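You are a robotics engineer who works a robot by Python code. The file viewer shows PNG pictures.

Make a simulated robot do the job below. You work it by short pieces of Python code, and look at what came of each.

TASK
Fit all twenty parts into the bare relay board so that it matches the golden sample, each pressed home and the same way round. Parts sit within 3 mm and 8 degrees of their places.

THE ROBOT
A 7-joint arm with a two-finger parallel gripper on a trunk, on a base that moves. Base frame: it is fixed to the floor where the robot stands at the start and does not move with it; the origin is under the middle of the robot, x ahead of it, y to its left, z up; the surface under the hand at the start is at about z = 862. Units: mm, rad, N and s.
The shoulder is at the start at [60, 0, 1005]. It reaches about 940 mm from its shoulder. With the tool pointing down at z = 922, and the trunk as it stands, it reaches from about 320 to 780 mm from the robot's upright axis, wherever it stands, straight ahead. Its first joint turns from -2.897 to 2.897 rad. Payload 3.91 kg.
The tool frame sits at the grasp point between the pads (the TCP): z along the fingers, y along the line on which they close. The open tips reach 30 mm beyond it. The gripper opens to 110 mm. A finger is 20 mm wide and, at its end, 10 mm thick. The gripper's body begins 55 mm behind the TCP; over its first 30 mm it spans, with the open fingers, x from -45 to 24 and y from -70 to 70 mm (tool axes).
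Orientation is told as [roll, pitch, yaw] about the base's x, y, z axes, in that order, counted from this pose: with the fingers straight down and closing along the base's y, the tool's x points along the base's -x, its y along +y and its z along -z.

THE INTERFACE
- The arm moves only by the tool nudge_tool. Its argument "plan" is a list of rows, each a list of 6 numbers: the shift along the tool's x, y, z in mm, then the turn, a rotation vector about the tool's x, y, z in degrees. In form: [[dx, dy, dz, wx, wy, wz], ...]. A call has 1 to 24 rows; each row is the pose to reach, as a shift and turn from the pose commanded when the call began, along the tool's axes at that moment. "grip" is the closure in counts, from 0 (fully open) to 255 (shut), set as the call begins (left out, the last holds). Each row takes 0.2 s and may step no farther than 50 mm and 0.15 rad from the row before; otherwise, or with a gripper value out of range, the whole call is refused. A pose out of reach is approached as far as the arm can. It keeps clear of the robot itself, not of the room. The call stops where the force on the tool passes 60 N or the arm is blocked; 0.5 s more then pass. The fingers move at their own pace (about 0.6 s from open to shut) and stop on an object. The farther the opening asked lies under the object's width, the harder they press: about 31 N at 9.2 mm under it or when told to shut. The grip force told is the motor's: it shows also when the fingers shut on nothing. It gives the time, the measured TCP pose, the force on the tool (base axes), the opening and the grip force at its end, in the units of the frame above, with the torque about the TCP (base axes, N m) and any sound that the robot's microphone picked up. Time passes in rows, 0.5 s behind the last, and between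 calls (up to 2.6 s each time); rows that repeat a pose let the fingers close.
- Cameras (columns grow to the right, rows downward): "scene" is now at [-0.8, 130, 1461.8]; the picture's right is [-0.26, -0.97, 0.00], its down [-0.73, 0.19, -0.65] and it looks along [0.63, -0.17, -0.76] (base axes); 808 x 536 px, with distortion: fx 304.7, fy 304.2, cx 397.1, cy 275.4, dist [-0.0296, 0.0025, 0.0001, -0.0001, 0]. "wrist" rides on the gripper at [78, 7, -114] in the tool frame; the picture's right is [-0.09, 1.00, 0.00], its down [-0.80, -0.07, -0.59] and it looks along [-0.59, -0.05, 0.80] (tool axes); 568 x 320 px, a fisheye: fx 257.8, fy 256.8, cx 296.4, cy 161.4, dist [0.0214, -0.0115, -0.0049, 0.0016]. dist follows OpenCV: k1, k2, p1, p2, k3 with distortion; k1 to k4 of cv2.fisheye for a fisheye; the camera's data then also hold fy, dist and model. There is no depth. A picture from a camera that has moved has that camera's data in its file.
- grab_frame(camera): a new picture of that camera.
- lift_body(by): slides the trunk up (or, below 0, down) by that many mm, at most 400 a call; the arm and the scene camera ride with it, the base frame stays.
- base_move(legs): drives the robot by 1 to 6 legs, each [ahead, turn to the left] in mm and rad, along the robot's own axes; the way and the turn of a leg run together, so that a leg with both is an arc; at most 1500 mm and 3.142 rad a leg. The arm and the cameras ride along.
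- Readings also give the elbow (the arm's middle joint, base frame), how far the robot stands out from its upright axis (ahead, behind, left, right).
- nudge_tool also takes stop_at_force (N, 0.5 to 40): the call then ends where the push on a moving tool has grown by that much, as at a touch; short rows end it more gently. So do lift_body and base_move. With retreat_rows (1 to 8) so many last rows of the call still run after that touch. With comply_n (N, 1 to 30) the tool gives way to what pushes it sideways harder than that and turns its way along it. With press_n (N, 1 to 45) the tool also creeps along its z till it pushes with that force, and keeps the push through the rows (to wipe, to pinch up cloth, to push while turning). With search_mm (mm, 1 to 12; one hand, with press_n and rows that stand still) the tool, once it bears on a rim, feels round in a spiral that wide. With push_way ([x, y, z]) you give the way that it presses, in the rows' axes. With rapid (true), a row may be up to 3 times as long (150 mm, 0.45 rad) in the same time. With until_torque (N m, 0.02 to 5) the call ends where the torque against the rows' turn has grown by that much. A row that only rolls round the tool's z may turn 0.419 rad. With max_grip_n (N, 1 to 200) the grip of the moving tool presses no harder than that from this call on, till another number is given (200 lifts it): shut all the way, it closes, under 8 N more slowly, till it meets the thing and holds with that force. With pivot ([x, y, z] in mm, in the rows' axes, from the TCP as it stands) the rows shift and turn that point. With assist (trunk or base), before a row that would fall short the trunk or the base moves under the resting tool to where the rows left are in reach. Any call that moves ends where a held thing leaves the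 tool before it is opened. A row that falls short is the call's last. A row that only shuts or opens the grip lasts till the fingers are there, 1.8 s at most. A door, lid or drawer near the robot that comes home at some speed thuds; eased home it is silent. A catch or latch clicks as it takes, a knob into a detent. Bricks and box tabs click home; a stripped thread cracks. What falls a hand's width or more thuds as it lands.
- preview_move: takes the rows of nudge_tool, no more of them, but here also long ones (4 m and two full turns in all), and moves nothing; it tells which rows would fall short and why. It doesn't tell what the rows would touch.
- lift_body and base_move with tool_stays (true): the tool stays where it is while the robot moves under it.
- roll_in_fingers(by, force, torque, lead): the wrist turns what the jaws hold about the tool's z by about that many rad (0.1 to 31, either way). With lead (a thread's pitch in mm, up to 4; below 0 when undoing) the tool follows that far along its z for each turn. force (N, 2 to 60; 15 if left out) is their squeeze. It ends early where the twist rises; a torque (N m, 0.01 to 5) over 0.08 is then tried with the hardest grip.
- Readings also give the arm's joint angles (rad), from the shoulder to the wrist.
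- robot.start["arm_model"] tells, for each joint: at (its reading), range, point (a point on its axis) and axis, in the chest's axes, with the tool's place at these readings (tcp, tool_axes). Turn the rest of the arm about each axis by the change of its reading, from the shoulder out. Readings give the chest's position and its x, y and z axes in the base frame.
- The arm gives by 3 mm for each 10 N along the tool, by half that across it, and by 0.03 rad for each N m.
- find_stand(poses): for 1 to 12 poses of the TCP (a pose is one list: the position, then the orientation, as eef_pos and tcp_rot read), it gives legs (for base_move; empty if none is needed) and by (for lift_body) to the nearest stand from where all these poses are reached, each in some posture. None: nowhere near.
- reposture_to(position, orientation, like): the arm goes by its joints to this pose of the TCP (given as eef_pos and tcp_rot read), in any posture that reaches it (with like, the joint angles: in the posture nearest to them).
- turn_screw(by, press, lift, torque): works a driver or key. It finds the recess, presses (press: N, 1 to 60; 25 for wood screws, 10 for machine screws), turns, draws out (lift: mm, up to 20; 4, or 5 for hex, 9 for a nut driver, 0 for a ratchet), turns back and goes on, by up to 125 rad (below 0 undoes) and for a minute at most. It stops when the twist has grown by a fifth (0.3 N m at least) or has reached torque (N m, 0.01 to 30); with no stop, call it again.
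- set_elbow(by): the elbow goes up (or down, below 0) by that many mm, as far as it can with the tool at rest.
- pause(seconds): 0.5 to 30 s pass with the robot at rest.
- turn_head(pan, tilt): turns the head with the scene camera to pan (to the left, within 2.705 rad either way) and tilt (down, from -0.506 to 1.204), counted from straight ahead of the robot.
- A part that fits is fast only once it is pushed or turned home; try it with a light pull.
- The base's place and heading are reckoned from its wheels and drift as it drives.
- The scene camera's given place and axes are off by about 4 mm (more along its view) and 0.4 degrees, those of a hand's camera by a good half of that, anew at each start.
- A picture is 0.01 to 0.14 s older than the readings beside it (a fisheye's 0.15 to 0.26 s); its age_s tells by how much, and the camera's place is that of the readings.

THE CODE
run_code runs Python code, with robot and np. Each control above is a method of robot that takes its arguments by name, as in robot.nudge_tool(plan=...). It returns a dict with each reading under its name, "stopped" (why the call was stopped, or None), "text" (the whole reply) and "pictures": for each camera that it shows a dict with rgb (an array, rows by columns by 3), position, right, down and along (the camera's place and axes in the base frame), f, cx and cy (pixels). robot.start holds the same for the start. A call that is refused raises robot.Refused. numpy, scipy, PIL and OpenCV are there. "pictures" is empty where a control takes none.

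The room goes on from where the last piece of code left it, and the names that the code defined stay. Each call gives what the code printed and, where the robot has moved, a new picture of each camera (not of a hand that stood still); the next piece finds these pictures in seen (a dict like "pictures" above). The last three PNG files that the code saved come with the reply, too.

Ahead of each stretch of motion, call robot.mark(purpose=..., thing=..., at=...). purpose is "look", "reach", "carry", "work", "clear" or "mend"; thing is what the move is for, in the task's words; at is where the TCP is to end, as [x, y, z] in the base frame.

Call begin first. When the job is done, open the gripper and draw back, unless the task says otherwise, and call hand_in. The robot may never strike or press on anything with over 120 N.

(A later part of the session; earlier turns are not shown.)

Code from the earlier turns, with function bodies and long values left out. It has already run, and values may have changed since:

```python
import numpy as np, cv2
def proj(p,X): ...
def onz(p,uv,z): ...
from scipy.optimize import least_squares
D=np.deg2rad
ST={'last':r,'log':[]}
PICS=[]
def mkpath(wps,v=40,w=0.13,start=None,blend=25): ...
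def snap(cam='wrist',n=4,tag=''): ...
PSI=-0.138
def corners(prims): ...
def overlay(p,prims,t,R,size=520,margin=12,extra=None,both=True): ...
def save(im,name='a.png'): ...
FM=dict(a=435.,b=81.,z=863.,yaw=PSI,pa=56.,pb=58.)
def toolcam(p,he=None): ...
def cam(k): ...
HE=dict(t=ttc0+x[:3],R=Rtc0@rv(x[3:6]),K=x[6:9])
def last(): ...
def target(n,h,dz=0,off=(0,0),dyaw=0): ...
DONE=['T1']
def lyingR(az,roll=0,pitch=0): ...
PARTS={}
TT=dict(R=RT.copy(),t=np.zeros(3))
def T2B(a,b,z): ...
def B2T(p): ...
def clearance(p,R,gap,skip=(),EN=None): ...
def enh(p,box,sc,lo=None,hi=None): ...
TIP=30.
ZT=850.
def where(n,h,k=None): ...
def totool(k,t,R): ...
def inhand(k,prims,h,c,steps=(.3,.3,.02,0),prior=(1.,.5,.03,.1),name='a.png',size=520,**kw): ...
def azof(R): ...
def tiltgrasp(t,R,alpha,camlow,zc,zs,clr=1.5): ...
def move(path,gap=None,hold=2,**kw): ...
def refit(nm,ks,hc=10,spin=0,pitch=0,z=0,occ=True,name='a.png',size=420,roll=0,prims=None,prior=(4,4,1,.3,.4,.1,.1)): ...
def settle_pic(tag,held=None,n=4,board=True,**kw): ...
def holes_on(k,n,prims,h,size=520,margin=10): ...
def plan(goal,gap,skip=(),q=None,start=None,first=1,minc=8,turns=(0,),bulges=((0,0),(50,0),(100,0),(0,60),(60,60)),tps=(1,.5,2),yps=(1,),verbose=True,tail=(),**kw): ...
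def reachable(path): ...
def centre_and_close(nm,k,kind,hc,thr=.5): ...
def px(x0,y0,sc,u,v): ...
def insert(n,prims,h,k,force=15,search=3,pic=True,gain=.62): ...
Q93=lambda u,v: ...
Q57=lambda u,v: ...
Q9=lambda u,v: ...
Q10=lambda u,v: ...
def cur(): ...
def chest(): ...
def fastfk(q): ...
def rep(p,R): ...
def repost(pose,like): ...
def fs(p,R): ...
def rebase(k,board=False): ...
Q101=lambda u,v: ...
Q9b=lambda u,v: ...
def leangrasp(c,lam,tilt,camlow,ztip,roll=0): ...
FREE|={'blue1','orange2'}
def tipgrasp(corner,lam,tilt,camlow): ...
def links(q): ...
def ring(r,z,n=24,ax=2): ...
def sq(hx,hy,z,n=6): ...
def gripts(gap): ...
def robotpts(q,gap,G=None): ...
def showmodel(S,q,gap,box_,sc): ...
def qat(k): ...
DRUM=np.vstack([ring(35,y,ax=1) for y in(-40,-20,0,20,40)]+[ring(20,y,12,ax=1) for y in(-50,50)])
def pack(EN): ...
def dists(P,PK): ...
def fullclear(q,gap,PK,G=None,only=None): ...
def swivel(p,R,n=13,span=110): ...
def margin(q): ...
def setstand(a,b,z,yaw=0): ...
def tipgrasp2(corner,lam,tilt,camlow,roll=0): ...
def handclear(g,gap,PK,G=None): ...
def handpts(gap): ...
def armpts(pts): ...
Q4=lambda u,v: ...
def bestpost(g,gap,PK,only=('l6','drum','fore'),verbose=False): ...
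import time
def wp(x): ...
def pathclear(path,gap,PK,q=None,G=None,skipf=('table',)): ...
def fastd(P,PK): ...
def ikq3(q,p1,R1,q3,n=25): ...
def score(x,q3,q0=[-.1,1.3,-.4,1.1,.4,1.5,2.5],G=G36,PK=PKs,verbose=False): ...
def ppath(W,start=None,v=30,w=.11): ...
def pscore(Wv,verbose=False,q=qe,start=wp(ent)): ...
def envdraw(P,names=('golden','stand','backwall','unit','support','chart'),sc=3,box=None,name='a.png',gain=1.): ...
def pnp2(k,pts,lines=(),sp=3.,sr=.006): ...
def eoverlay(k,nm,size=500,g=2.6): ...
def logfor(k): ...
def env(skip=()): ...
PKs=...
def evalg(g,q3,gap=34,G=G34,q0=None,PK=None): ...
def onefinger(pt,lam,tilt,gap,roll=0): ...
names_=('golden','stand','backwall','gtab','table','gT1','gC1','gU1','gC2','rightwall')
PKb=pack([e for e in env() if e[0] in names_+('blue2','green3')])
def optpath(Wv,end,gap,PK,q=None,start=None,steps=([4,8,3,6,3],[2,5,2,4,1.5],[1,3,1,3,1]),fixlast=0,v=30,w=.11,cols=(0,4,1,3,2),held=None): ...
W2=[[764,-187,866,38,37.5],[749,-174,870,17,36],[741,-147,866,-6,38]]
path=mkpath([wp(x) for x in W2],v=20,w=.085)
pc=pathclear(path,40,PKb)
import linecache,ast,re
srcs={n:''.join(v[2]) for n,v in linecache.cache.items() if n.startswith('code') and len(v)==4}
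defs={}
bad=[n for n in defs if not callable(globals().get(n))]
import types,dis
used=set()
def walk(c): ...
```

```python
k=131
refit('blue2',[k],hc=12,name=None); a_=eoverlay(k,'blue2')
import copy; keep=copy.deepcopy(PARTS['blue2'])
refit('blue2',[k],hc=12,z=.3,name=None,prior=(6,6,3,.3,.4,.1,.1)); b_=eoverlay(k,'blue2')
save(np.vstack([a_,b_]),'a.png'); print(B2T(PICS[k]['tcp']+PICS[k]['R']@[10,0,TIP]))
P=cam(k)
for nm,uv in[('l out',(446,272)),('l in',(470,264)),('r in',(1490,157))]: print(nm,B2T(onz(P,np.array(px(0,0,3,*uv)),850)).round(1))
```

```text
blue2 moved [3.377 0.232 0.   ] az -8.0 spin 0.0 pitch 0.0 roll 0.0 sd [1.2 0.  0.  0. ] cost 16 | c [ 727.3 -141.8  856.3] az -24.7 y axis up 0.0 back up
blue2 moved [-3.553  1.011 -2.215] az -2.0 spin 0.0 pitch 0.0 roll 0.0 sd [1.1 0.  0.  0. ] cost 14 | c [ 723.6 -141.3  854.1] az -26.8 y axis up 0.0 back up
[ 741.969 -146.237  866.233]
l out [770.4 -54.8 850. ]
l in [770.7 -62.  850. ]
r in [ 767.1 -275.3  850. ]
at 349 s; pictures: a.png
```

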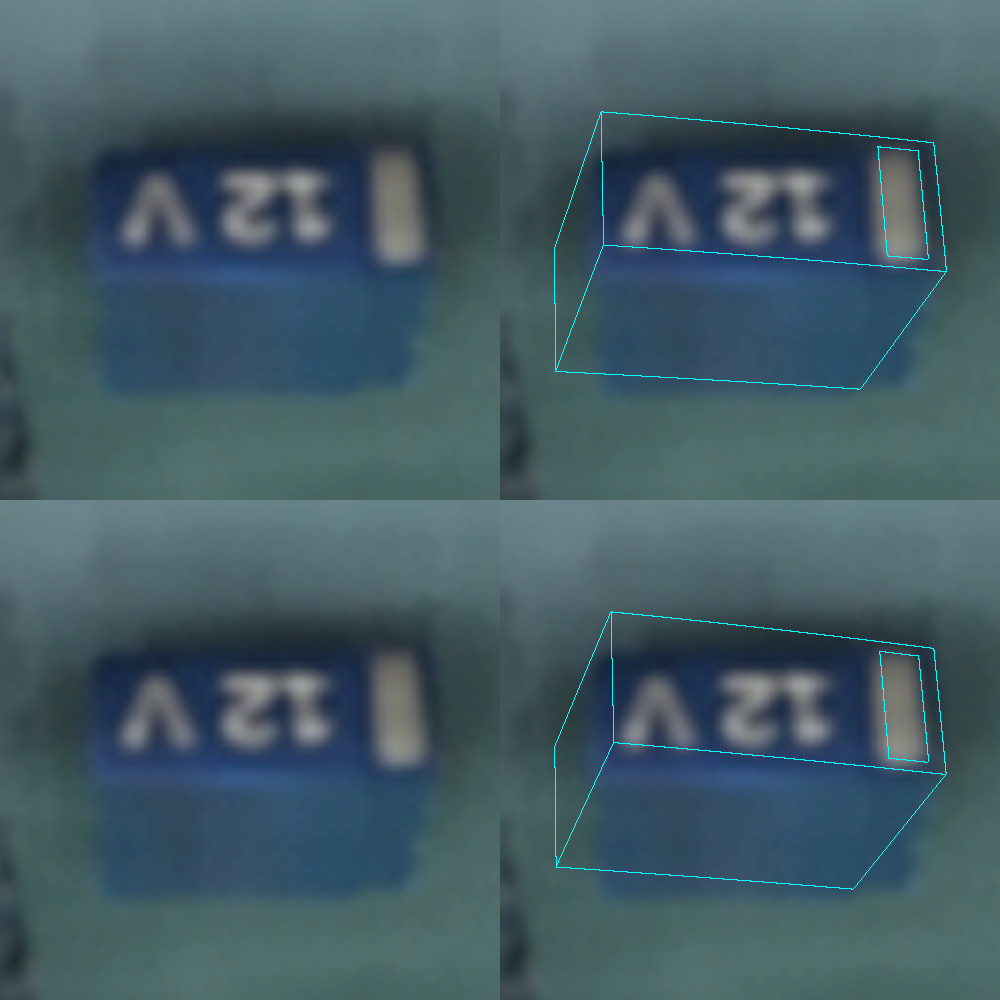

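```python
def chroma(k,bx,sc,w=(-.3,-.7,1.)):
    a=PICS[k]['rgb'][bx[1]:bx[3],bx[0]:bx[2]].astype(np.float32); c=(a@np.array(w,np.float32))/(a.mean(2)+12)
    c=cv2.resize(c,None,fx=sc,fy=sc,interpolation=cv2.INTER_CUBIC); lo,hi=np.percentile(c,[2,99]); c=(np.clip((c-lo)/(hi-lo),0,1)*255).astype(np.uint8)
    return np.dstack([c]*3)
bx=(260,80,330,135)
save(np.hstack([enh(PICS[131],bx,12,lo=0,hi=70),chroma(131,bx,12)]),'a.png')
print(corners(PARTS['blue2']['prims']).min(0),corners(PARTS['blue2']['prims']).max(0),PARTS['blue2']['prims'][0])
```

```text
[ -6.302 -14.399  -7.6  ] [ 6.302 14.399 24.244] ('box', array([ 0.   ,  0.   , 12.122]), array([ 6.302, 14.399, 12.122]), 1, <function m_K.<locals>.dec at 0x7f0c033039c0>)
at 349 s; pictures: a.png
```

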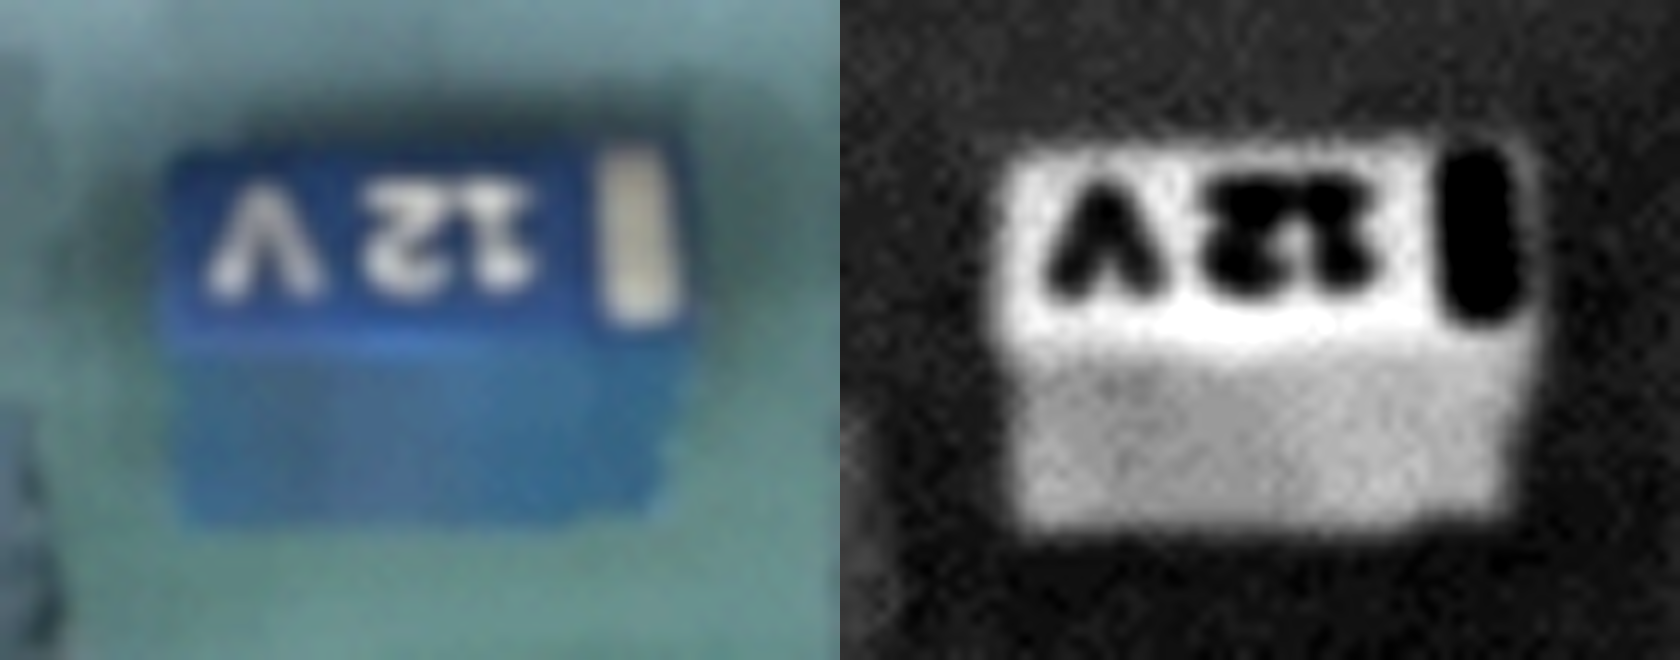

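```python
def cornerfit(nm,k,obs,zc,hc,roll,az0,sz=1.):
    P=cam(k); c0=PARTS[nm]['t']+PARTS[nm]['R']@[0,0,hc]
    def pose(x): R=lyingR(D(az0)+x[3]+PSI,roll); c=np.array([c0[0]+x[0],c0[1]+x[1],zc+x[2]]); return c-R@[0,0,hc],R
    def f(x):
        t,R=pose(x); return np.r_[np.concatenate([(proj(P,t+R@np.array(X,float))-np.array(uv))/.4 for X,uv in obs]),x[2]/sz]
    o=least_squares(f,np.zeros(4)); t,R=pose(o.x); PARTS[nm].update(t=t,R=R)
    print(nm,'c',B2T(t+R@[0,0,hc]).round(1),'az %.1f'%np.rad2deg(azof(R)),'res px',(o.fun[:-1]*.4).round(1))
hx,hy,hz=6.3,14.4,24.2
ob=[((-hx,-hy,hz),(158,145)),((-hx,hy,hz),(692,125)),((hx,-hy,hz),(150,350)),((hx,hy,hz),(708,333)),((hx,-hy,0),(176,538)),((hx,hy,0),(662,520))]
cornerfit('blue2',131,[(X,px(260,80,12,*uv)) for X,uv in ob],ZT+6.3,12,np.pi,-10,sz=2.)
save(eoverlay(131,'blue2'),'a.png')
```

```text
blue2 c [ 726.6 -143.3  857.7] az -11.9 res px [-0.5 -0.2 -0.3  0.3  0.5 -0.   0.1 -0.   0.1 -0.1  0.1  0.1]
at 349 s; pictures: a.png
```

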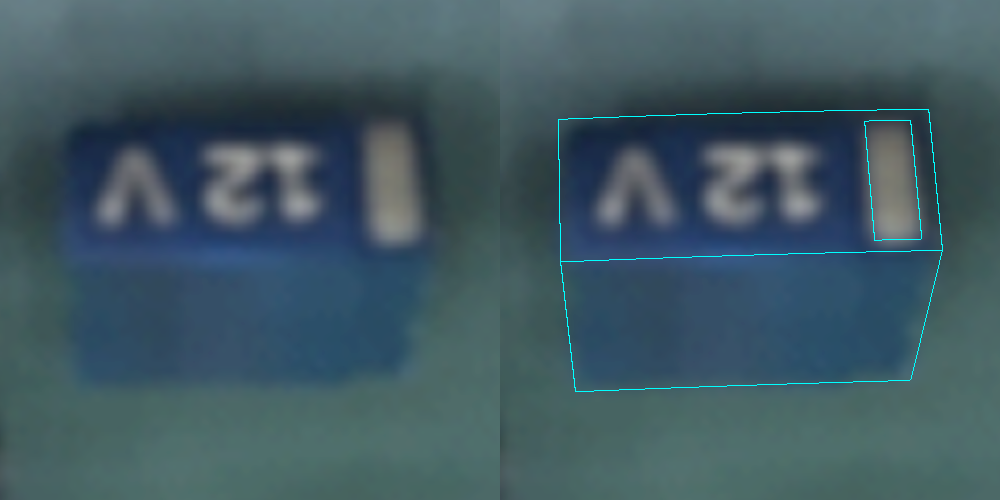

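```python
Q=PARTS['blue2']; Q['R']=lyingR(D(-12)+PSI,np.pi); Q['t']=T2B(725.2,-143.1,856.6)-Q['R']@[0,0,12]
c_=B2T(Q['t']+Q['R']@[0,0,20]); gB=tipgrasp2([c_[0],c_[1],852],-8,41,True)
path=mkpath([gB],v=10,w=.04); pc=pathclear(path,40,PKs); print([(c[0],round(c[1],2)) for c in pc])
r=move(path,stop_at_force=3.5)
p=snap(n=12,tag='blue2 open'); k=last(); print(B2T(p['tcp']+p['R']@[10,0,TIP]))
bx=(250,80,345,150)
save(np.vstack([np.hstack([enh(PICS[k],bx,9,lo=0,hi=60),chroma(k,bx,9)]),np.pad(eoverlay(k,'blue2',g=3.),((0,0),(0,710),(0,0)))]),'a.png')
```

```text
[((6.6, 'drum', 'backwall'), np.float64(0.14)), ((6.6, 'drum', 'backwall'), np.float64(0.12)), ((6.7, 'drum', 'backwall'), np.float64(0.12))]
t 350.6 pos [715.0, -246.7, 882.2] rot [-0.004, -0.709, 2.871] F [0.09, 0.12, -0.04] T [0.01, 0.0, 0.01] gap 39.6 gf 0.0 stop None
   q [0.105, 1.318, -0.356, 0.965, 0.225, 1.607, 2.875] elbow [589.2, -125.1, 1220.4]
   >> joints allow a turn about the tool's z of: [0.349, -6.283]
pic 132 wrist blue2 open
[ 732.229 -143.992  852.919]
at 351 s; pictures: scene, wrist, a.png
```

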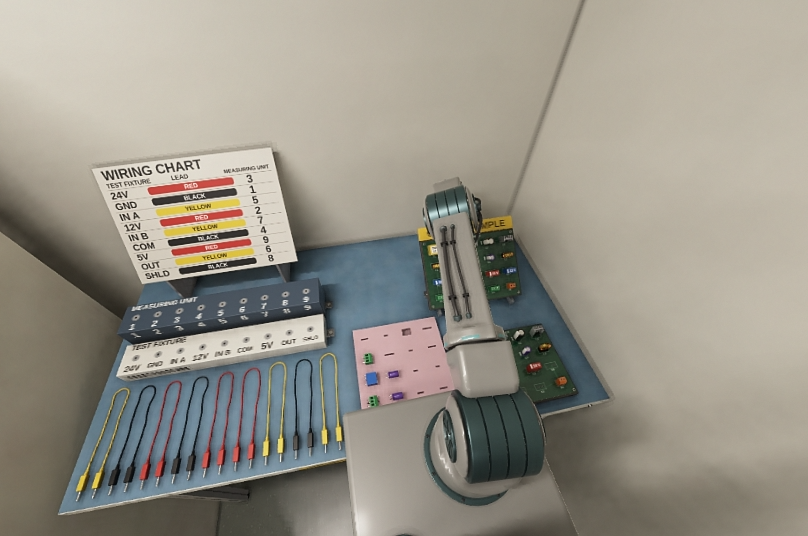

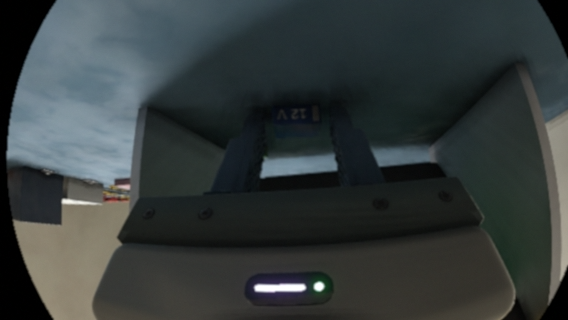

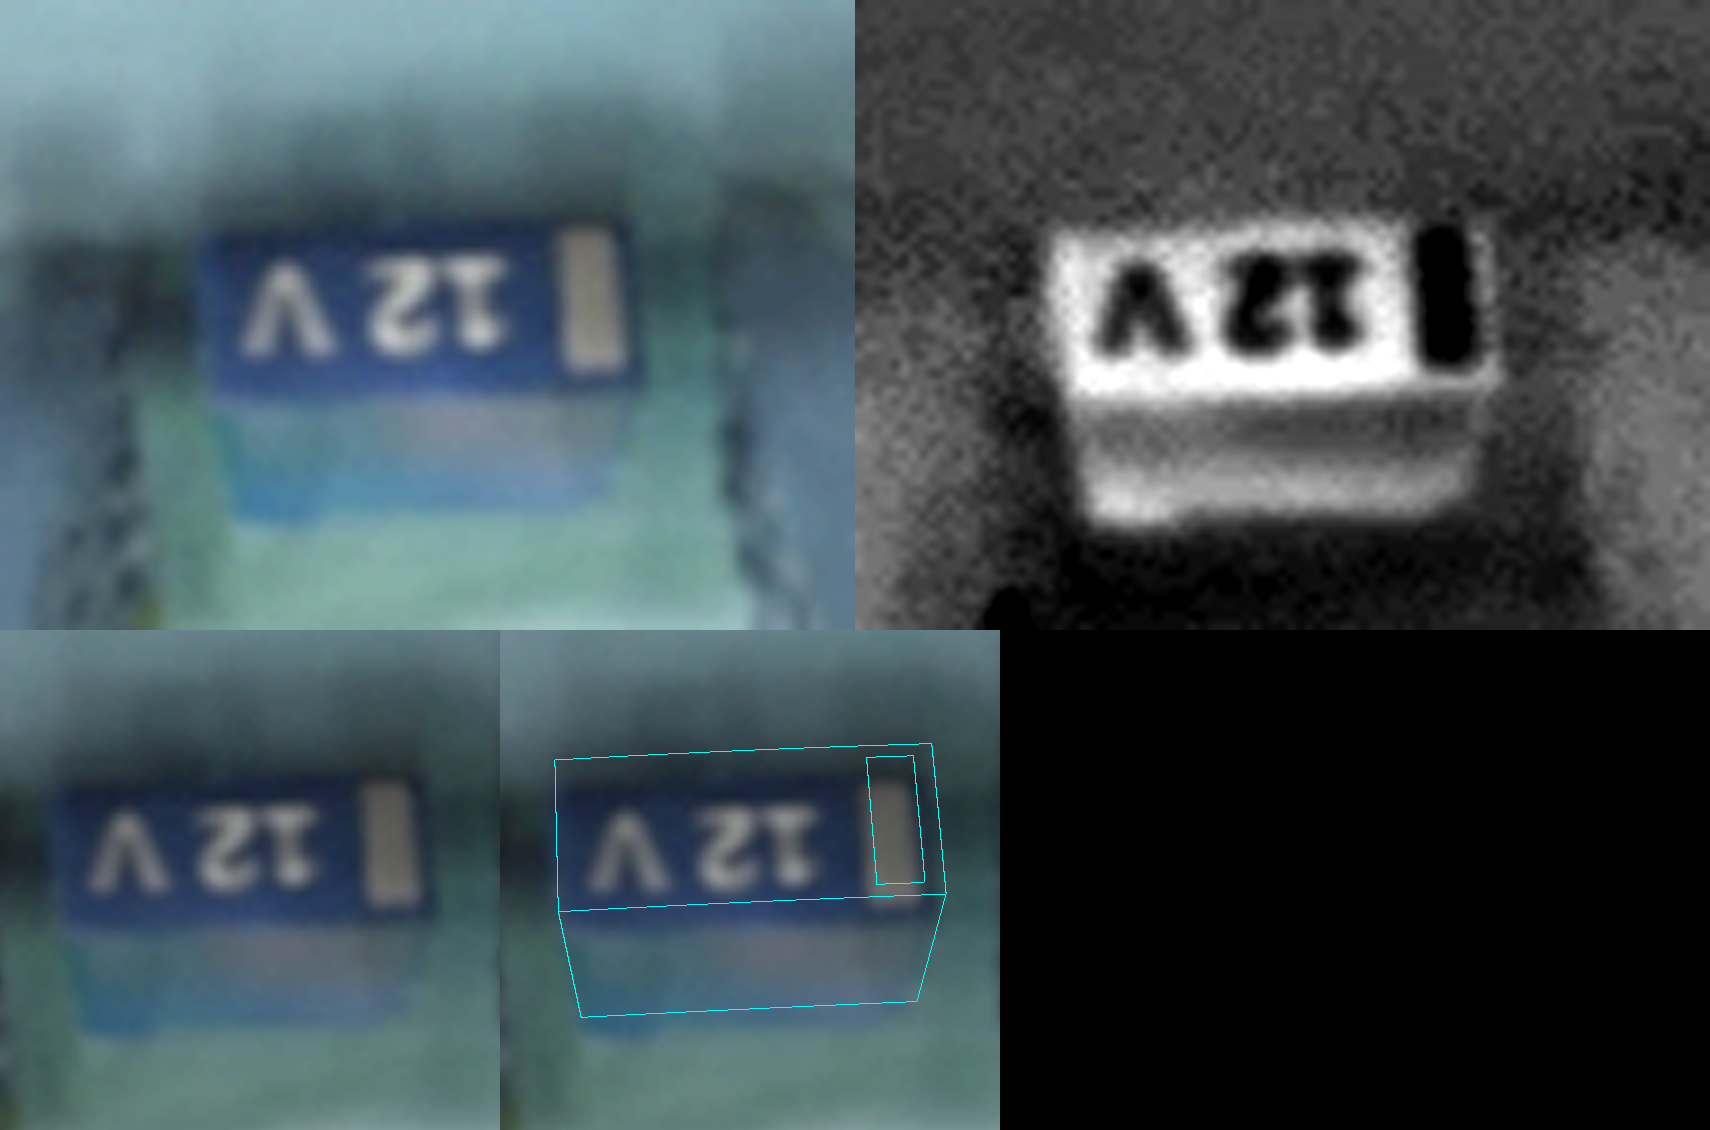

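```python
ob=[((-hx,-hy,hz),(193,229)),((-hx,hy,hz),(628,213)),((hx,-hy,hz),(207,403)),((hx,hy,hz),(647,386)),((hx,-hy,0),(231,524)),((hx,hy,0),(612,504))]
cornerfit('blue2',132,[(X,px(250,80,9,*uv)) for X,uv in ob],ZT+6.3,12,np.pi,-10,sz=3.)
Q=PARTS['blue2']; t_,R_=totool(132,Q['t'],Q['R']); print('corner in part frame',(R_.T@([10,0,TIP]-t_)).round(1),'upper corner',(R_.T@([-10,0,TIP]-t_)).round(1),'centre y',(t_+R_@[0,0,12]).round(1))
```

```text
blue2 c [ 722.7 -142.1  857.4] az -12.1 res px [ 0.6  0.2  0.2 -0.1 -0.5  0.2 -0.2 -0.1 -0.2 -0.2  0.1  0. ]
corner in part frame [-4.5 -0.2 21.7] upper corner [8.5 1.1 6.5] centre y [-0.3 -0.6 32.8]
at 351 s; pictures: none, as the robot has not moved
```

```python
h=centre_and_close('blue2',132,'box',12,thr=.9); kc=last(); print(h, ST['last']['grasp_force'])
P=toolcam(PICS[kc]); P=dict(P); P['rgb']=np.clip(P['rgb']*3.,0,255).astype(np.uint8)
save(overlay(P,Q['prims'],*h,size=500,margin=10),'a.png')
FREE.discard('blue2')
# way out, with the relay in the fingers
held=corners(Q['prims'])@h[1].T+h[0]
PKo=pack([e for e in env() if e[0] in names_+('green3',)])
Wo=optpath([[740,-148,862,-2,38],[750,-170,865,18,36],[764,-184,866,38,37.5],[804,-178,866,60,35],[836,-146,867,78,31],[842,-60,872,80,28]],[wp([815,20,900,84,20])],29,PKo,held=held,steps=([2,5,2,4,1.5],[1,3,1,3,1]))
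```

```text
off centre -0.60
  closed: gap 28.0 F [0.24, 0.05, -0.01]
pic 133 wrist blue2 closed
(array([-9.375, -0.   , 40.658]), array([[-0.651, -0.   ,  0.759],
       [-0.   ,  1.   ,  0.   ],
       [-0.759,  0.   , -0.651]])) 31.1
[[732.0, -148.0, 862.0, -5.0, 40.0], [746.0, -170.0, 864.0, 18.0, 36.0], [764.0, -184.0, 866.0, 38.0, 37.5], [804.0, -178.0, 867.0, 60.0, 39.5], [836.0, -146.0, 872.0, 78.0, 32.5], [842.0, -60.0, 872.0, 80.0, 28.0]]
[ 732. -148.  862.] tilt 40 (10.0, 'held', 'table') 0.17 [ 0.09  1.29 -0.36  1.    0.2   1.58  2.83]
[ 736. -154.  863.] tilt 39 (10.1, 'held', 'table') 0.24 [ 0.07  1.28 -0.37  1.01  0.15  1.54  2.76]
[ 739. -160.  863.] tilt 38 (10.2, 'held', 'table') 0.32 [ 0.06  1.26 -0.37  1.04  0.1   1.49  2.68]
[ 743. -166.  864.] tilt 37 (10.3, 'held', 'table') 0.39 [ 0.04  1.25 -0.37  1.07  0.06  1.44  2.61]
[ 748. -171.  864.] tilt 36 (10.7, 'held', 'table') 0.46 [ 0.03  1.23 -0.37  1.09  0.01  1.39  2.54]
[ 753. -176.  865.] tilt 37 (11.5, 'held', 'table') 0.52 [ 0.01  1.23 -0.37  1.09 -0.04  1.36  2.48]
[ 759. -180.  865.] tilt 37 (12.3, 'held', 'table') 0.59 [-0.01  1.23 -0.37  1.1  -0.08  1.32  2.41]
[ 765. -184.  866.] tilt 38 (13.1, 'held', 'table') 0.65 [-0.02  1.23 -0.38  1.12 -0.13  1.28  2.35]
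[ 776. -182.  866.] tilt 38 (13.5, 'held', 'table') 0.70 [-0.04  1.23 -0.38  1.11 -0.18  1.25  2.3 ]
[ 787. -181.  867.] tilt 39 (14.0, 'held', 'table') 0.76 [-0.06  1.23 -0.38  1.11 -0.22  1.21  2.24]
[ 798. -179.  867.] tilt 39 (14.5, 'held', 'table') 0.81 [-0.08  1.23 -0.38  1.12 -0.26  1.17  2.19]
[ 809. -173.  868.] tilt 38 (15.1, 'held', 'table') 0.85 [-0.1   1.21 -0.37  1.14 -0.3   1.11  2.14]
[ 819. -163.  869.] tilt 36 (15.8, 'held', 'table') 0.88 [-0.11  1.18 -0.35  1.18 -0.32  1.04  2.08]
[ 829. -153.  871.] tilt 34 (16.6, 'held', 'table') 0.90 [-0.11  1.15 -0.32  1.21 -0.34  0.97  2.02]
[ 837. -135.  872.] tilt 32 (17.0, 'held', 'table') 0.93 [-0.12  1.13 -0.3   1.24 -0.35  0.93  1.98]
[ 839. -105.  872.] tilt 30 (16.4, 'held', 'table') 0.94 [-0.15  1.12 -0.28  1.25 -0.33  0.93  2.  ]
[841. -75. 872.] tilt 29 (15.8, 'held', 'table') 0.95 [-0.17  1.11 -0.26  1.25 -0.32  0.94  2.01]
[837. -46. 877.] tilt 27 (19.9, 'held', 'table') 0.98 [-0.2   1.08 -0.23  1.28 -0.31  0.93  2.01]
[828. -19. 886.] tilt 24 (28.4, 'body', 'golden') 0.99 [-0.22  1.03 -0.21  1.35 -0.29  0.9   2.01]
[819.   9. 896.] tilt 21 (32.5, 'body', 'golden') 1.00 [-0.23  0.98 -0.18  1.41 -0.27  0.88  2.  ]
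[815.  20. 900.] tilt 20 (37.4, 'body', 'golden') 1.00 [-0.24  0.96 -0.17  1.43 -0.27  0.87  2.  ]
at 351 s; pictures: scene, wrist, a.png
```

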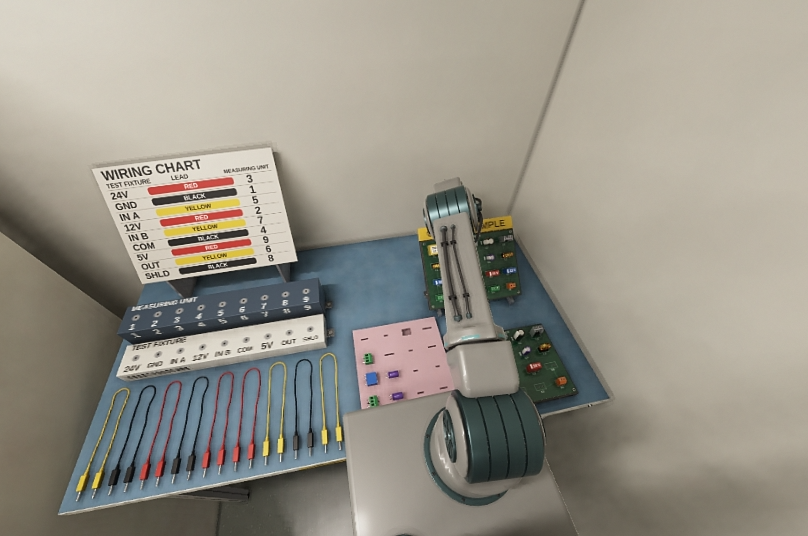

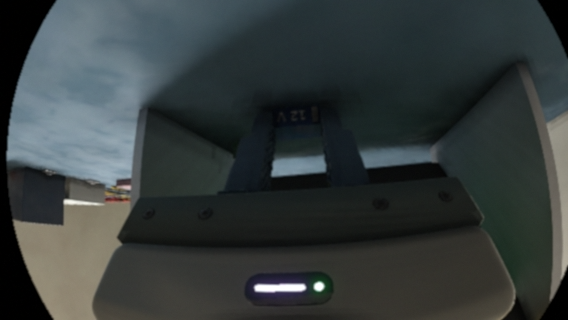

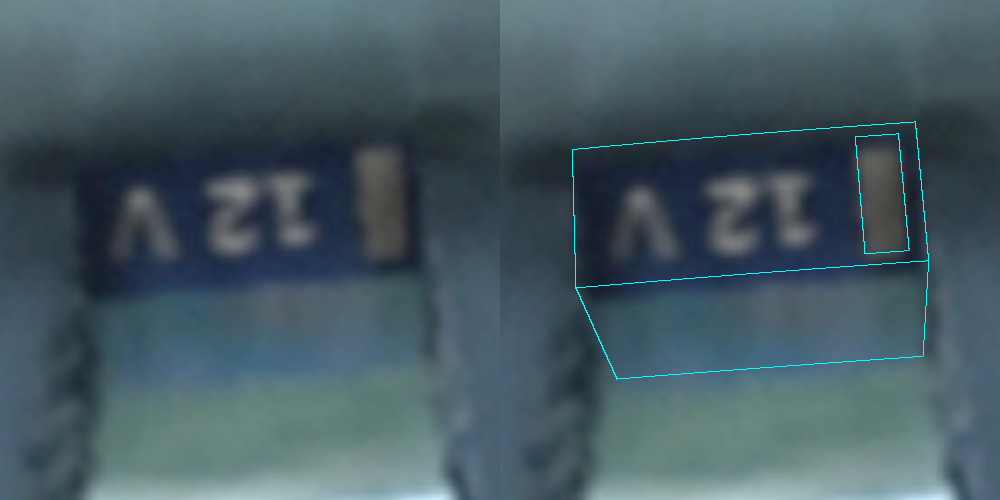

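```python
Wo=[[733,-148,862,-4,39.5],[746,-170,865,18,36],[764,-184,866,38,37.5],[804,-178,867,60,36],[836,-146,870,78,31],[842,-60,873,80,28],[812,30,905,86,18]]
p1=mkpath([wp(x) for x in Wo],v=30,w=.11)
pc=pathclear(p1,29,PKo); print(sorted(c[0] for c in pc if c[0][2]!='table')[:3]); qx=pc[-1][2]
tg=target('K1',h,11)
p2=plan(tg,29,q=qx,start=p1[-1],up=tuple(TT['R']@[-40,40,25]),down=tuple(TT['R']@[8,0,30]),ztip=960,tail=[target('K1',h,0)],bulges=((0,60),(0,120),(-40,90)),turns=(0,),yps=(1,.6,1.6))
PKa=pack(env()); pc2=pathclear(p2,29,PKa,q=qx)
for (p,R),c in zip(p2,pc2): print(B2T(p+R@[0,0,TIP]).round(),'tilt %.0f'%np.rad2deg(np.arccos(-R[2,2])),c[0],'%.2f'%c[1],c[2].round(2))
```

```text
[(10.7, 'drum', 'backwall'), (11.8, 'body', 'golden'), (11.8, 'drum', 'backwall')]
plan: turn 0 bulge (0, 60) tp 1 yp 1 score 3.8
clear 17 rows [(9.6, 'finger', 'L1', 16), (13.0, 'finger', 'K2', 16), (17.5, 'finger', 'board', 16), (22.3, 'body', 'T1', 16)] arm [(65.2, 'arm', 'gL1', 16)] 
   q end [ 0.583  0.853  0.341  2.314 -0.521  0.973  0.29 ] min margin 0.24 (j4) elbow [ 469. -218. 1383.] max dq 0.19
[795.  37. 919.] tilt 17 (50.7, 'body', 'golden') 1.02 [-0.26  0.88 -0.14  1.53 -0.26  0.83  1.99]
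[767.  61. 935.] tilt 16 (70.8, 'body', 'golden') 0.92 [-0.3   0.79 -0.12  1.64 -0.26  0.79  1.99]
[739.  67. 944.] tilt 11 (71.2, 'body', 'golden') 0.78 [-0.24  0.7  -0.05  1.78 -0.25  0.7   1.87]
[712.  69. 953.] tilt 7 (74.3, 'body', 'golden') 0.67 [-0.15  0.62  0.03  1.9  -0.22  0.64  1.73]
[684.  70. 959.] tilt 2 (79.2, 'body', 'golden') 0.57 [-0.04  0.56  0.13  1.99 -0.18  0.6   1.56]
[657.  68. 960.] tilt 3 (81.6, 'body', 'gT1') 0.49 [ 0.08  0.53  0.23  2.07 -0.13  0.57  1.37]
[629.  63. 960.] tilt 8 (78.2, 'body', 'gL1') 0.43 [ 0.21  0.51  0.33  2.13 -0.08  0.58  1.18]
[602.  56. 960.] tilt 12 (76.1, 'body', 'gL1') 0.39 [ 0.33  0.51  0.41  2.18 -0.04  0.62  1.  ]
[574.  47. 960.] tilt 17 (76.2, 'body', 'gL1') 0.35 [ 0.43  0.52  0.47  2.21 -0.03  0.67  0.83]
[547.  35. 960.] tilt 22 (78.5, 'body', 'gL1') 0.33 [ 0.51  0.53  0.51  2.24 -0.03  0.73  0.69]
[519.  20. 960.] tilt 26 (84.4, 'body', 'gL1') 0.31 [ 0.57  0.55  0.53  2.26 -0.06  0.81  0.57]
[492.   3. 959.] tilt 31 (76.7, 'finger', 'T1') 0.29 [ 0.61  0.57  0.53  2.27 -0.11  0.88  0.47]
[464. -17. 957.] tilt 36 (64.7, 'finger', 'T1') 0.28 [ 0.64  0.6   0.51  2.29 -0.18  0.95  0.38]
[437. -39. 945.] tilt 40 (40.8, 'finger', 'L1') 0.26 [ 0.64  0.65  0.47  2.3  -0.27  0.98  0.32]
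[409. -64. 931.] tilt 45 (26.4, 'finger', 'L1') 0.25 [ 0.63  0.71  0.42  2.32 -0.38  1.01  0.28]
[387. -81. 908.] tilt 49 (17.2, 'finger', 'K2') 0.24 [ 0.6   0.8   0.36  2.32 -0.49  1.    0.27]
[383. -81. 892.] tilt 49 (9.6, 'finger', 'L1') 0.25 [ 0.58  0.85  0.34  2.31 -0.52  0.97  0.29]
at 351 s; pictures: none, as the robot has not moved
```

```python
prims=PARTS['blue2']['prims']
if reachable(p1+p2):
    robot.mark(purpose='carry',thing='blue relay K1',at=list(map(float,target('K1',h,0)[0])))
    r=move(p1+p2)
    k=settle_pic('K1 over holes',(prims,h),n=8)
    h1=inhand(k,prims,h,(0,0,12),steps=(.3,.3,.02,0),prior=(1.5,1.5,.04,.1),name='b.png',size=400)
    where('K1',h,k); where('K1',h1,k); save(holes_on(k,'K1',prims,h1,size=500),'a.png')
```

```text
t 360.2 pos [388.1, -138.7, 911.1] rot [0.0, 0.864, -0.144] F [0.11, -0.46, -0.5] T [0.04, -0.03, 0.01] gap 28.0 gf 30.8 stop None
   q [0.592, 0.857, 0.34, 2.311, -0.529, 0.977, 0.288] elbow [466.1, -219.9, 1384.2]
   >> joints allow a turn about the tool's z of: [4.538, -4.014]
pic 134 wrist K1 over holes
pnp 134 9 [-1.243  0.575  0.923] [ 1.376  3.99  -0.925] rms 0.17 | slots 3 C5(-0.1,0.0) K4(0.1,-0.2) X1(-0.1,0.1) X2(0.1,0.1) X3(0.0,-0.1) X4(0.3,0.1)
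in hand: dx -2.49 dz 2.64 pitch -0.2 spin 0.0 sd [0.204 0.392] [0.764 0.   ] cost 68 t [-11.889  -0.     43.268]
K1 base at [-1.804 -2.465 12.028] pin tips [-1.853 -2.459  4.429] rot deg [0.046 0.371 0.046]
K1 base at [-2.171 -2.462  8.423] pin tips [-2.194 -2.456  0.823] rot deg [0.046 0.173 0.046]
at 360 s; pictures: scene, wrist, b.png, a.png
```

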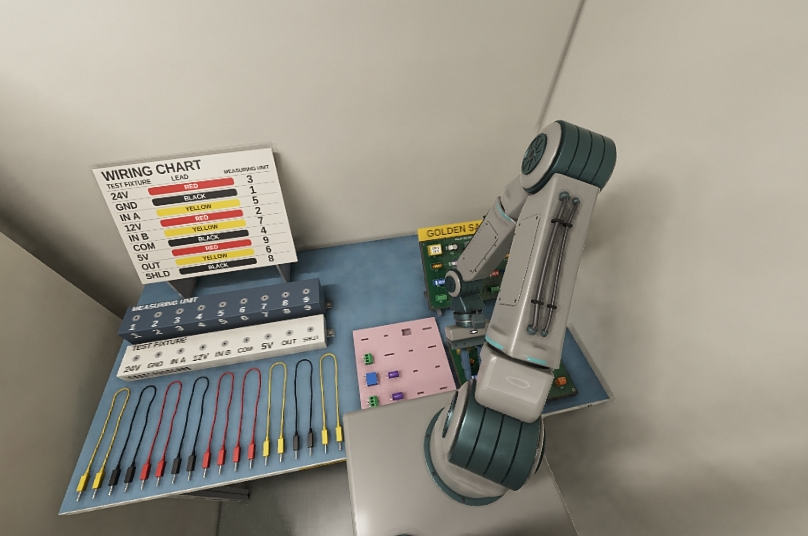

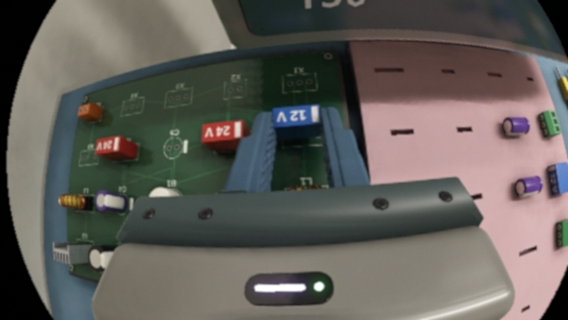

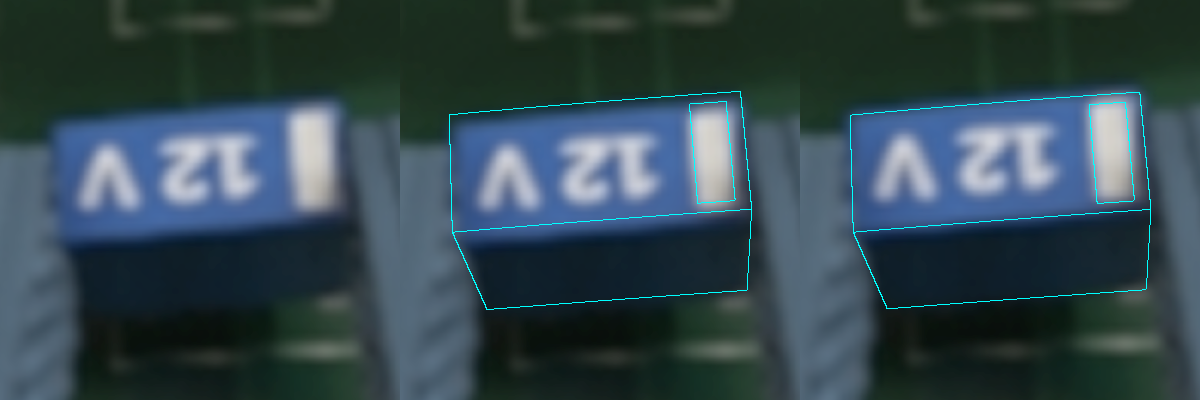

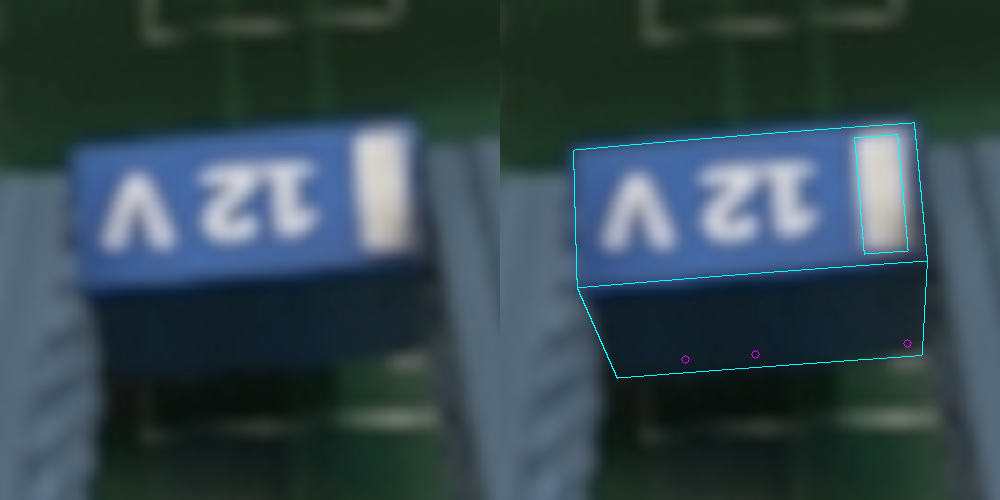

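```python
def mixh(h0,h1,f=.55):
    pt=h1[0]+h1[1]@[0,0,20]; d=pt-HE['t']; d[1]=0; d/=np.linalg.norm(d); s=(h1[0]-h0[0])@d
    return h1[0]-d*s*(1-f),h1[1]
hh=mixh(h,h1); print(hh[0]); print([c for c in clearance(*target('K1',hh,0),28) if c[2]!='table'][:4])
ok,hh,kk=insert('K1',prims,hh,k); print(ok)
```

```text
[-11.192  -0.     41.876]
[(3.5, 'finger', 'L1'), (8.6, 'finger', 'board'), (13.1, 'body', 'T1'), (13.5, 'finger', 'K2')]
K1 base at [-1.559 -2.463  9.855] pin tips [-1.582 -2.457  2.255] rot deg [0.046 0.173 0.046]
  lowered: [-0.4, -0.5, -1.5] stopped in row 5: 
pic 135 wrist K1 touch
K1 base at [ 0.153 -0.362  5.994] pin tips [ 0.154 -0.373 -1.606] rot deg [-0.077 -0.001 -0.14 ]
  press 3.2 s F [0.87, -0.15, 7.57] gap 28.0 ['the tool went since the first touch: [1.1, 0.2, -5.6]', 'heard: snap'] stopped in row 5: it sank and bears again, or is held from two sides; the commanded pose is now the measured one
pic 136 wrist K1 pressed
K1 base at [ 0.325 -0.237  0.661] pin tips [ 0.037 -0.328 -6.933] rot deg [-0.684  2.174 -0.173]
True
at 365 s; pictures: scene, wrist, a.png
```

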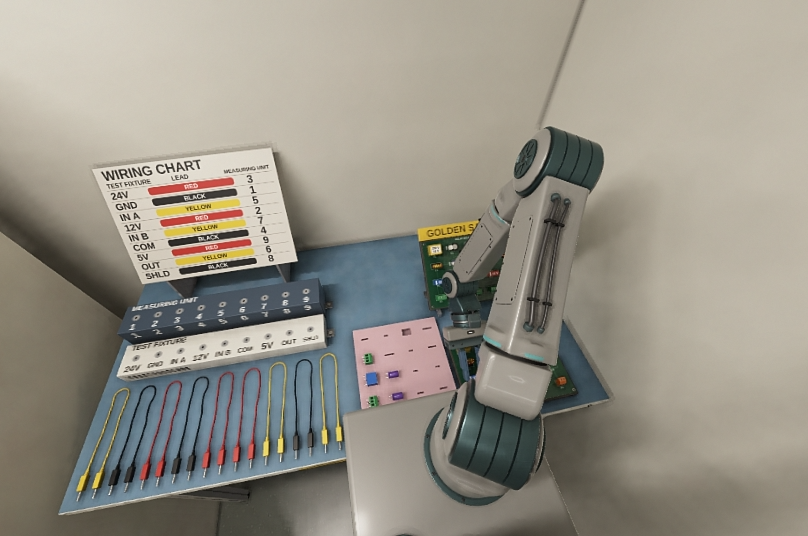

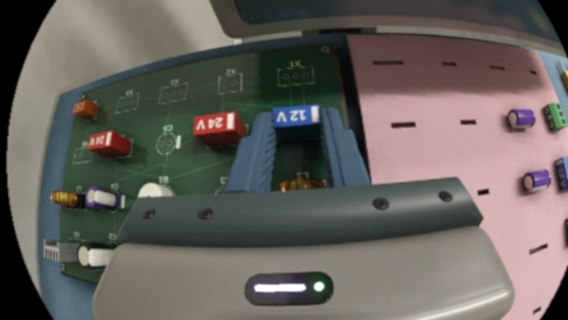

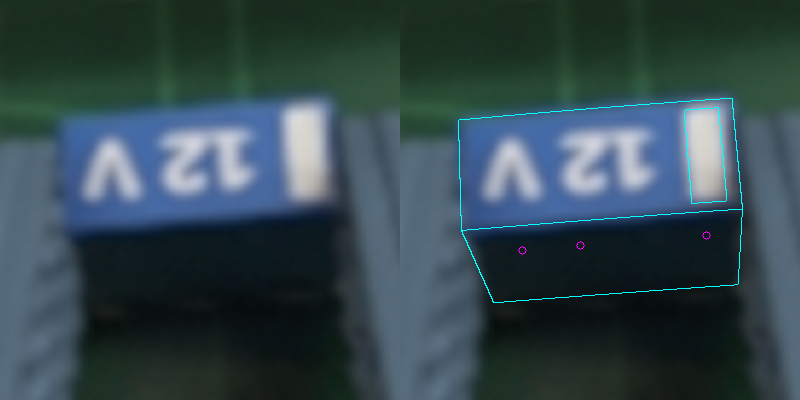

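```python
DONE.append('K1'); Q=PARTS['blue1']
for alpha in (44,48):
    g=tiltgrasp(Q['t'],Q['R'],alpha,True,19,FM['z'],1.5); h_=(g[1].T@(Q['t']-g[0]),g[1].T@Q['R'])
    print(alpha,'pick',[c for c in clearance(*g,38,('blue1',))][:5]); print('   K4',[c for c in clearance(*target('K4',h_,0),28) if c[2]!='table'][:4])
g=tiltgrasp(Q['t'],Q['R'],47,True,19,FM['z'],1.5); pre=(g[0]-g[1][:,2]*6+[0,0,11],g[1])
path=plan(pre,38,up=(0,0,35),down=(0,0,20),ztip=925,tail=[g],first=2,bulges=((0,0),(40,0),(80,0)))
pc2=pathclear(path,38,pack(env()))
for (p,R),c in zip(path,pc2): print(B2T(p+R@[0,0,TIP]).round(),'tilt %.0f'%np.rad2deg(np.arccos(-R[2,2])),c[0],'%.2f'%c[1],c[2].round(2))
print(reachable(path+[g]))
```

```text
44 pick [(1.5, 'finger', 'foam'), (11.9, 'finger', 'green2'), (13.4, 'finger', 'green1'), (13.8, 'finger', 'table'), (13.9, 'finger', 'purple2')]
   K4 [(1.6, 'finger', 'L2'), (4.6, 'finger', 'board'), (8.5, 'body', 'U2'), (13.5, 'finger', 'K3')]
48 pick [(1.5, 'finger', 'foam'), (11.9, 'finger', 'green2'), (12.2, 'finger', 'purple2'), (12.9, 'finger', 'purple3'), (13.4, 'finger', 'green1')]
   K4 [(4.6, 'finger', 'L2'), (5.6, 'finger', 'board'), (13.5, 'finger', 'K3'), (15.0, 'finger', 'C4')]
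plan: turn 0 bulge (80, 0) tp 1 yp 1 score 36.8
clear 19 rows [(6.3, 'finger', 'blue1', 18), (12.9, 'finger', 'green2', 18), (14.1, 'finger', 'green1', 18), (16.6, 'finger', 'L1', 2)] arm [(54.0, 'arm', 'platform', 18)] 
   q end [ 0.011  0.853 -0.079  2.701 -1.283 -0.932 -0.523] min margin -0.21 (j4) elbow [ 534.  -72. 1382.] max dq 0.36
[385. -83. 907.] tilt 50 (9.5, 'finger', 'K1') 0.25 [ 0.58  0.82  0.35  2.32 -0.51  1.02  0.28]
[400. -72. 919.] tilt 45 (17.9, 'finger', 'L1') 0.22 [ 0.55  0.74  0.4   2.35 -0.52  0.99  0.27]
[420. -58. 921.] tilt 40 (16.6, 'finger', 'L1') 0.20 [ 0.51  0.69  0.44  2.37 -0.55  0.93  0.28]
[436. -43. 923.] tilt 34 (27.0, 'finger', 'L1') 0.17 [ 0.48  0.64  0.48  2.4  -0.58  0.86  0.28]
[451. -28. 925.] tilt 28 (32.3, 'finger', 'T1') 0.14 [ 0.45  0.6   0.52  2.42 -0.63  0.79  0.28]
[464. -14. 925.] tilt 23 (42.9, 'finger', 'T1') 0.11 [ 0.43  0.56  0.55  2.45 -0.68  0.71  0.28]
[474.   1. 925.] tilt 17 (52.5, 'finger', 'T1') 0.07 [ 0.42  0.52  0.57  2.49 -0.73  0.61  0.28]
[482.  15. 925.] tilt 11 (60.5, 'finger', 'foam') 0.04 [ 0.4   0.49  0.58  2.53 -0.8   0.51  0.28]
[487.  30. 925.] tilt 6 (61.5, 'finger', 'foam') -0.01 [ 0.39  0.46  0.57  2.57 -0.88  0.39  0.28]
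[491.  44. 925.] tilt 0 (61.6, 'finger', 'purple3') -0.05 [ 0.36  0.43  0.54  2.61 -0.99  0.26  0.3 ]
[492.  59. 925.] tilt 6 (55.9, 'finger', 'purple3') -0.09 [ 0.27  0.4   0.43  2.65 -1.14  0.11  0.37]
[490.  74. 925.] tilt 11 (49.6, 'finger', 'purple3') -0.13 [-0.09  0.37  0.03  2.69 -1.22 -0.15  0.36]
[487.  88. 925.] tilt 17 (45.0, 'finger', 'purple3') -0.16 [-0.18  0.39 -0.09  2.72 -1.11 -0.31  0.14]
[481. 103. 924.] tilt 23 (41.9, 'finger', 'purple3') -0.18 [-0.17  0.42 -0.13  2.75 -1.1  -0.46 -0.01]
[473. 117. 922.] tilt 29 (38.3, 'finger', 'purple3') -0.20 [-0.15  0.48 -0.14  2.77 -1.12 -0.6  -0.13]
[462. 132. 917.] tilt 34 (32.8, 'finger', 'purple3') -0.21 [-0.12  0.56 -0.14  2.77 -1.15 -0.73 -0.25]
[449. 147. 911.] tilt 40 (30.8, 'finger', 'purple3') -0.20 [-0.08  0.66 -0.13  2.76 -1.21 -0.84 -0.36]
[436. 160. 902.] tilt 45 (20.7, 'finger', 'blue1') -0.17 [-0.05  0.77 -0.12  2.74 -1.27 -0.93 -0.46]
[436. 160. 886.] tilt 47 (6.3, 'finger', 'blue1') -0.14 [-0.03  0.86 -0.12  2.7  -1.29 -0.96 -0.51]
would fall short: row 10, 11, 12, 13, 14, 15, 16, 17, 18, 19, 20 (row 10: joint 4 at its end (1 is at the shoulder); short by 13.0 mm and 0.14 rad; the last pose is in reach with the trunk moved by -350.0 mm; with assist the robot looks for a place from which the rows are in reach)
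False
at 365 s; pictures: scene, wrist
```

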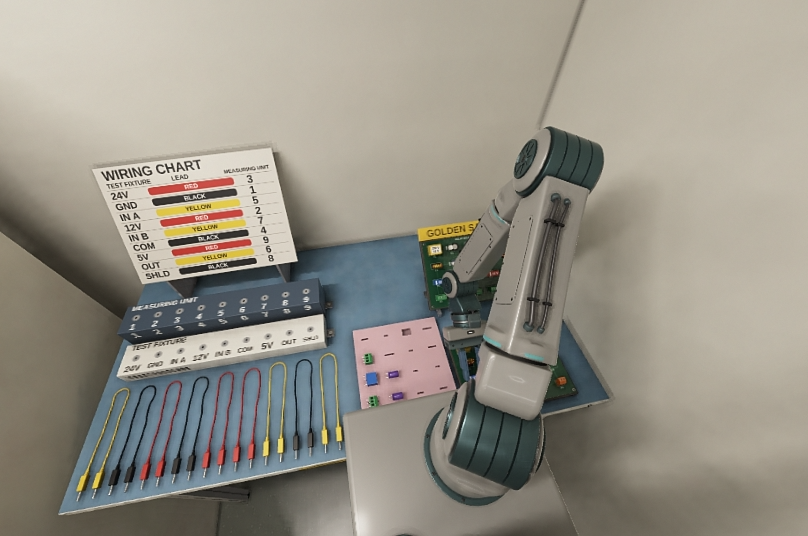

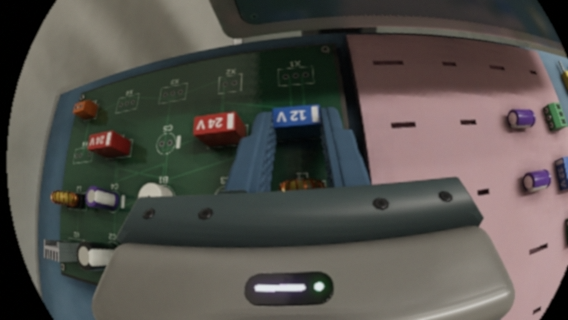

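```python
DRUM0=DRUM.copy(); print(DRUM.shape)
def ringy(r,y,n=20): th=np.arange(n)*2*np.pi/n; return np.c_[r*np.cos(th),np.full(n,y),r*np.sin(th)]
DRUM=np.vstack([ringy(33,y) for y in(-34,-17,0,17,34)]+[ringy(22,y) for y in(-46,46)]+[ringy(9,-55,8)])
t0=time.time()
for (a,b) in [(705,-110),(715,-125),(730,-110),(730,-135),(745,-100),(745,-125),(765,-100),(765,-125)]:
    line=[]
    for lam in (-15,-30,-45):
        best=(-99,)
        for tilt in (36,40,44,48,51):
            for q3 in (-1.1,-.9,-.7,-.5,-.3):
                s=evalg(tipgrasp2([a,b,852],lam,tilt,True),q3)
                if s[2] is not None and s[2][6]<2.93 and s[0]>best[0]: best=(round(float(s[0]),1),tilt,q3,s[1][0][1:])
        line.append((lam,best))
    print(a,b,line)
print(time.time()-t0)
```

```text
(144, 3)
705 -110 [(-15, (6.0, 51, -0.7, ('body', 'stand'))), (-30, (-0.6, 44, -0.9, ('fore', 'golden'))), (-45, (-7.4, 36, -1.1, ('body', 'golden')))]
715 -125 [(-15, (16.3, 44, -0.5, ('body', 'golden'))), (-30, (3.1, 44, -0.9, ('fore', 'golden'))), (-45, (-7.4, 36, -1.1, ('body', 'golden')))]
730 -110 [(-15, (5.6, 44, -0.7, ('drum', 'backwall'))), (-30, (7.4, 40, -0.9, ('l6', 'golden'))), (-45, (-99,))]
730 -135 [(-15, (16.5, 40, -0.5, ('l6', 'golden'))), (-30, (7.7, 44, -0.9, ('fore', 'golden'))), (-45, (-99,))]
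745 -100 [(-15, (4.8, 36, -1.1, ('finger', 'stand'))), (-30, (7.5, 40, -1.1, ('finger', 'stand'))), (-45, (-99,))]
745 -125 [(-15, (16.0, 36, -0.5, ('drum', 'backwall'))), (-30, (11.4, 40, -1.1, ('fore', 'golden'))), (-45, (-99,))]
765 -100 [(-15, (-4.3, 36, -0.7, ('drum', 'backwall'))), (-30, (6.4, 36, -1.1, ('drum', 'backwall'))), (-45, (-99,))]
765 -125 [(-15, (-4.5, 36, -0.7, ('drum', 'backwall'))), (-30, (6.4, 36, -1.1, ('drum', 'backwall'))), (-45, (-99,))]
5.664775848388672
at 365 s; pictures: none, as the robot has not moved
```

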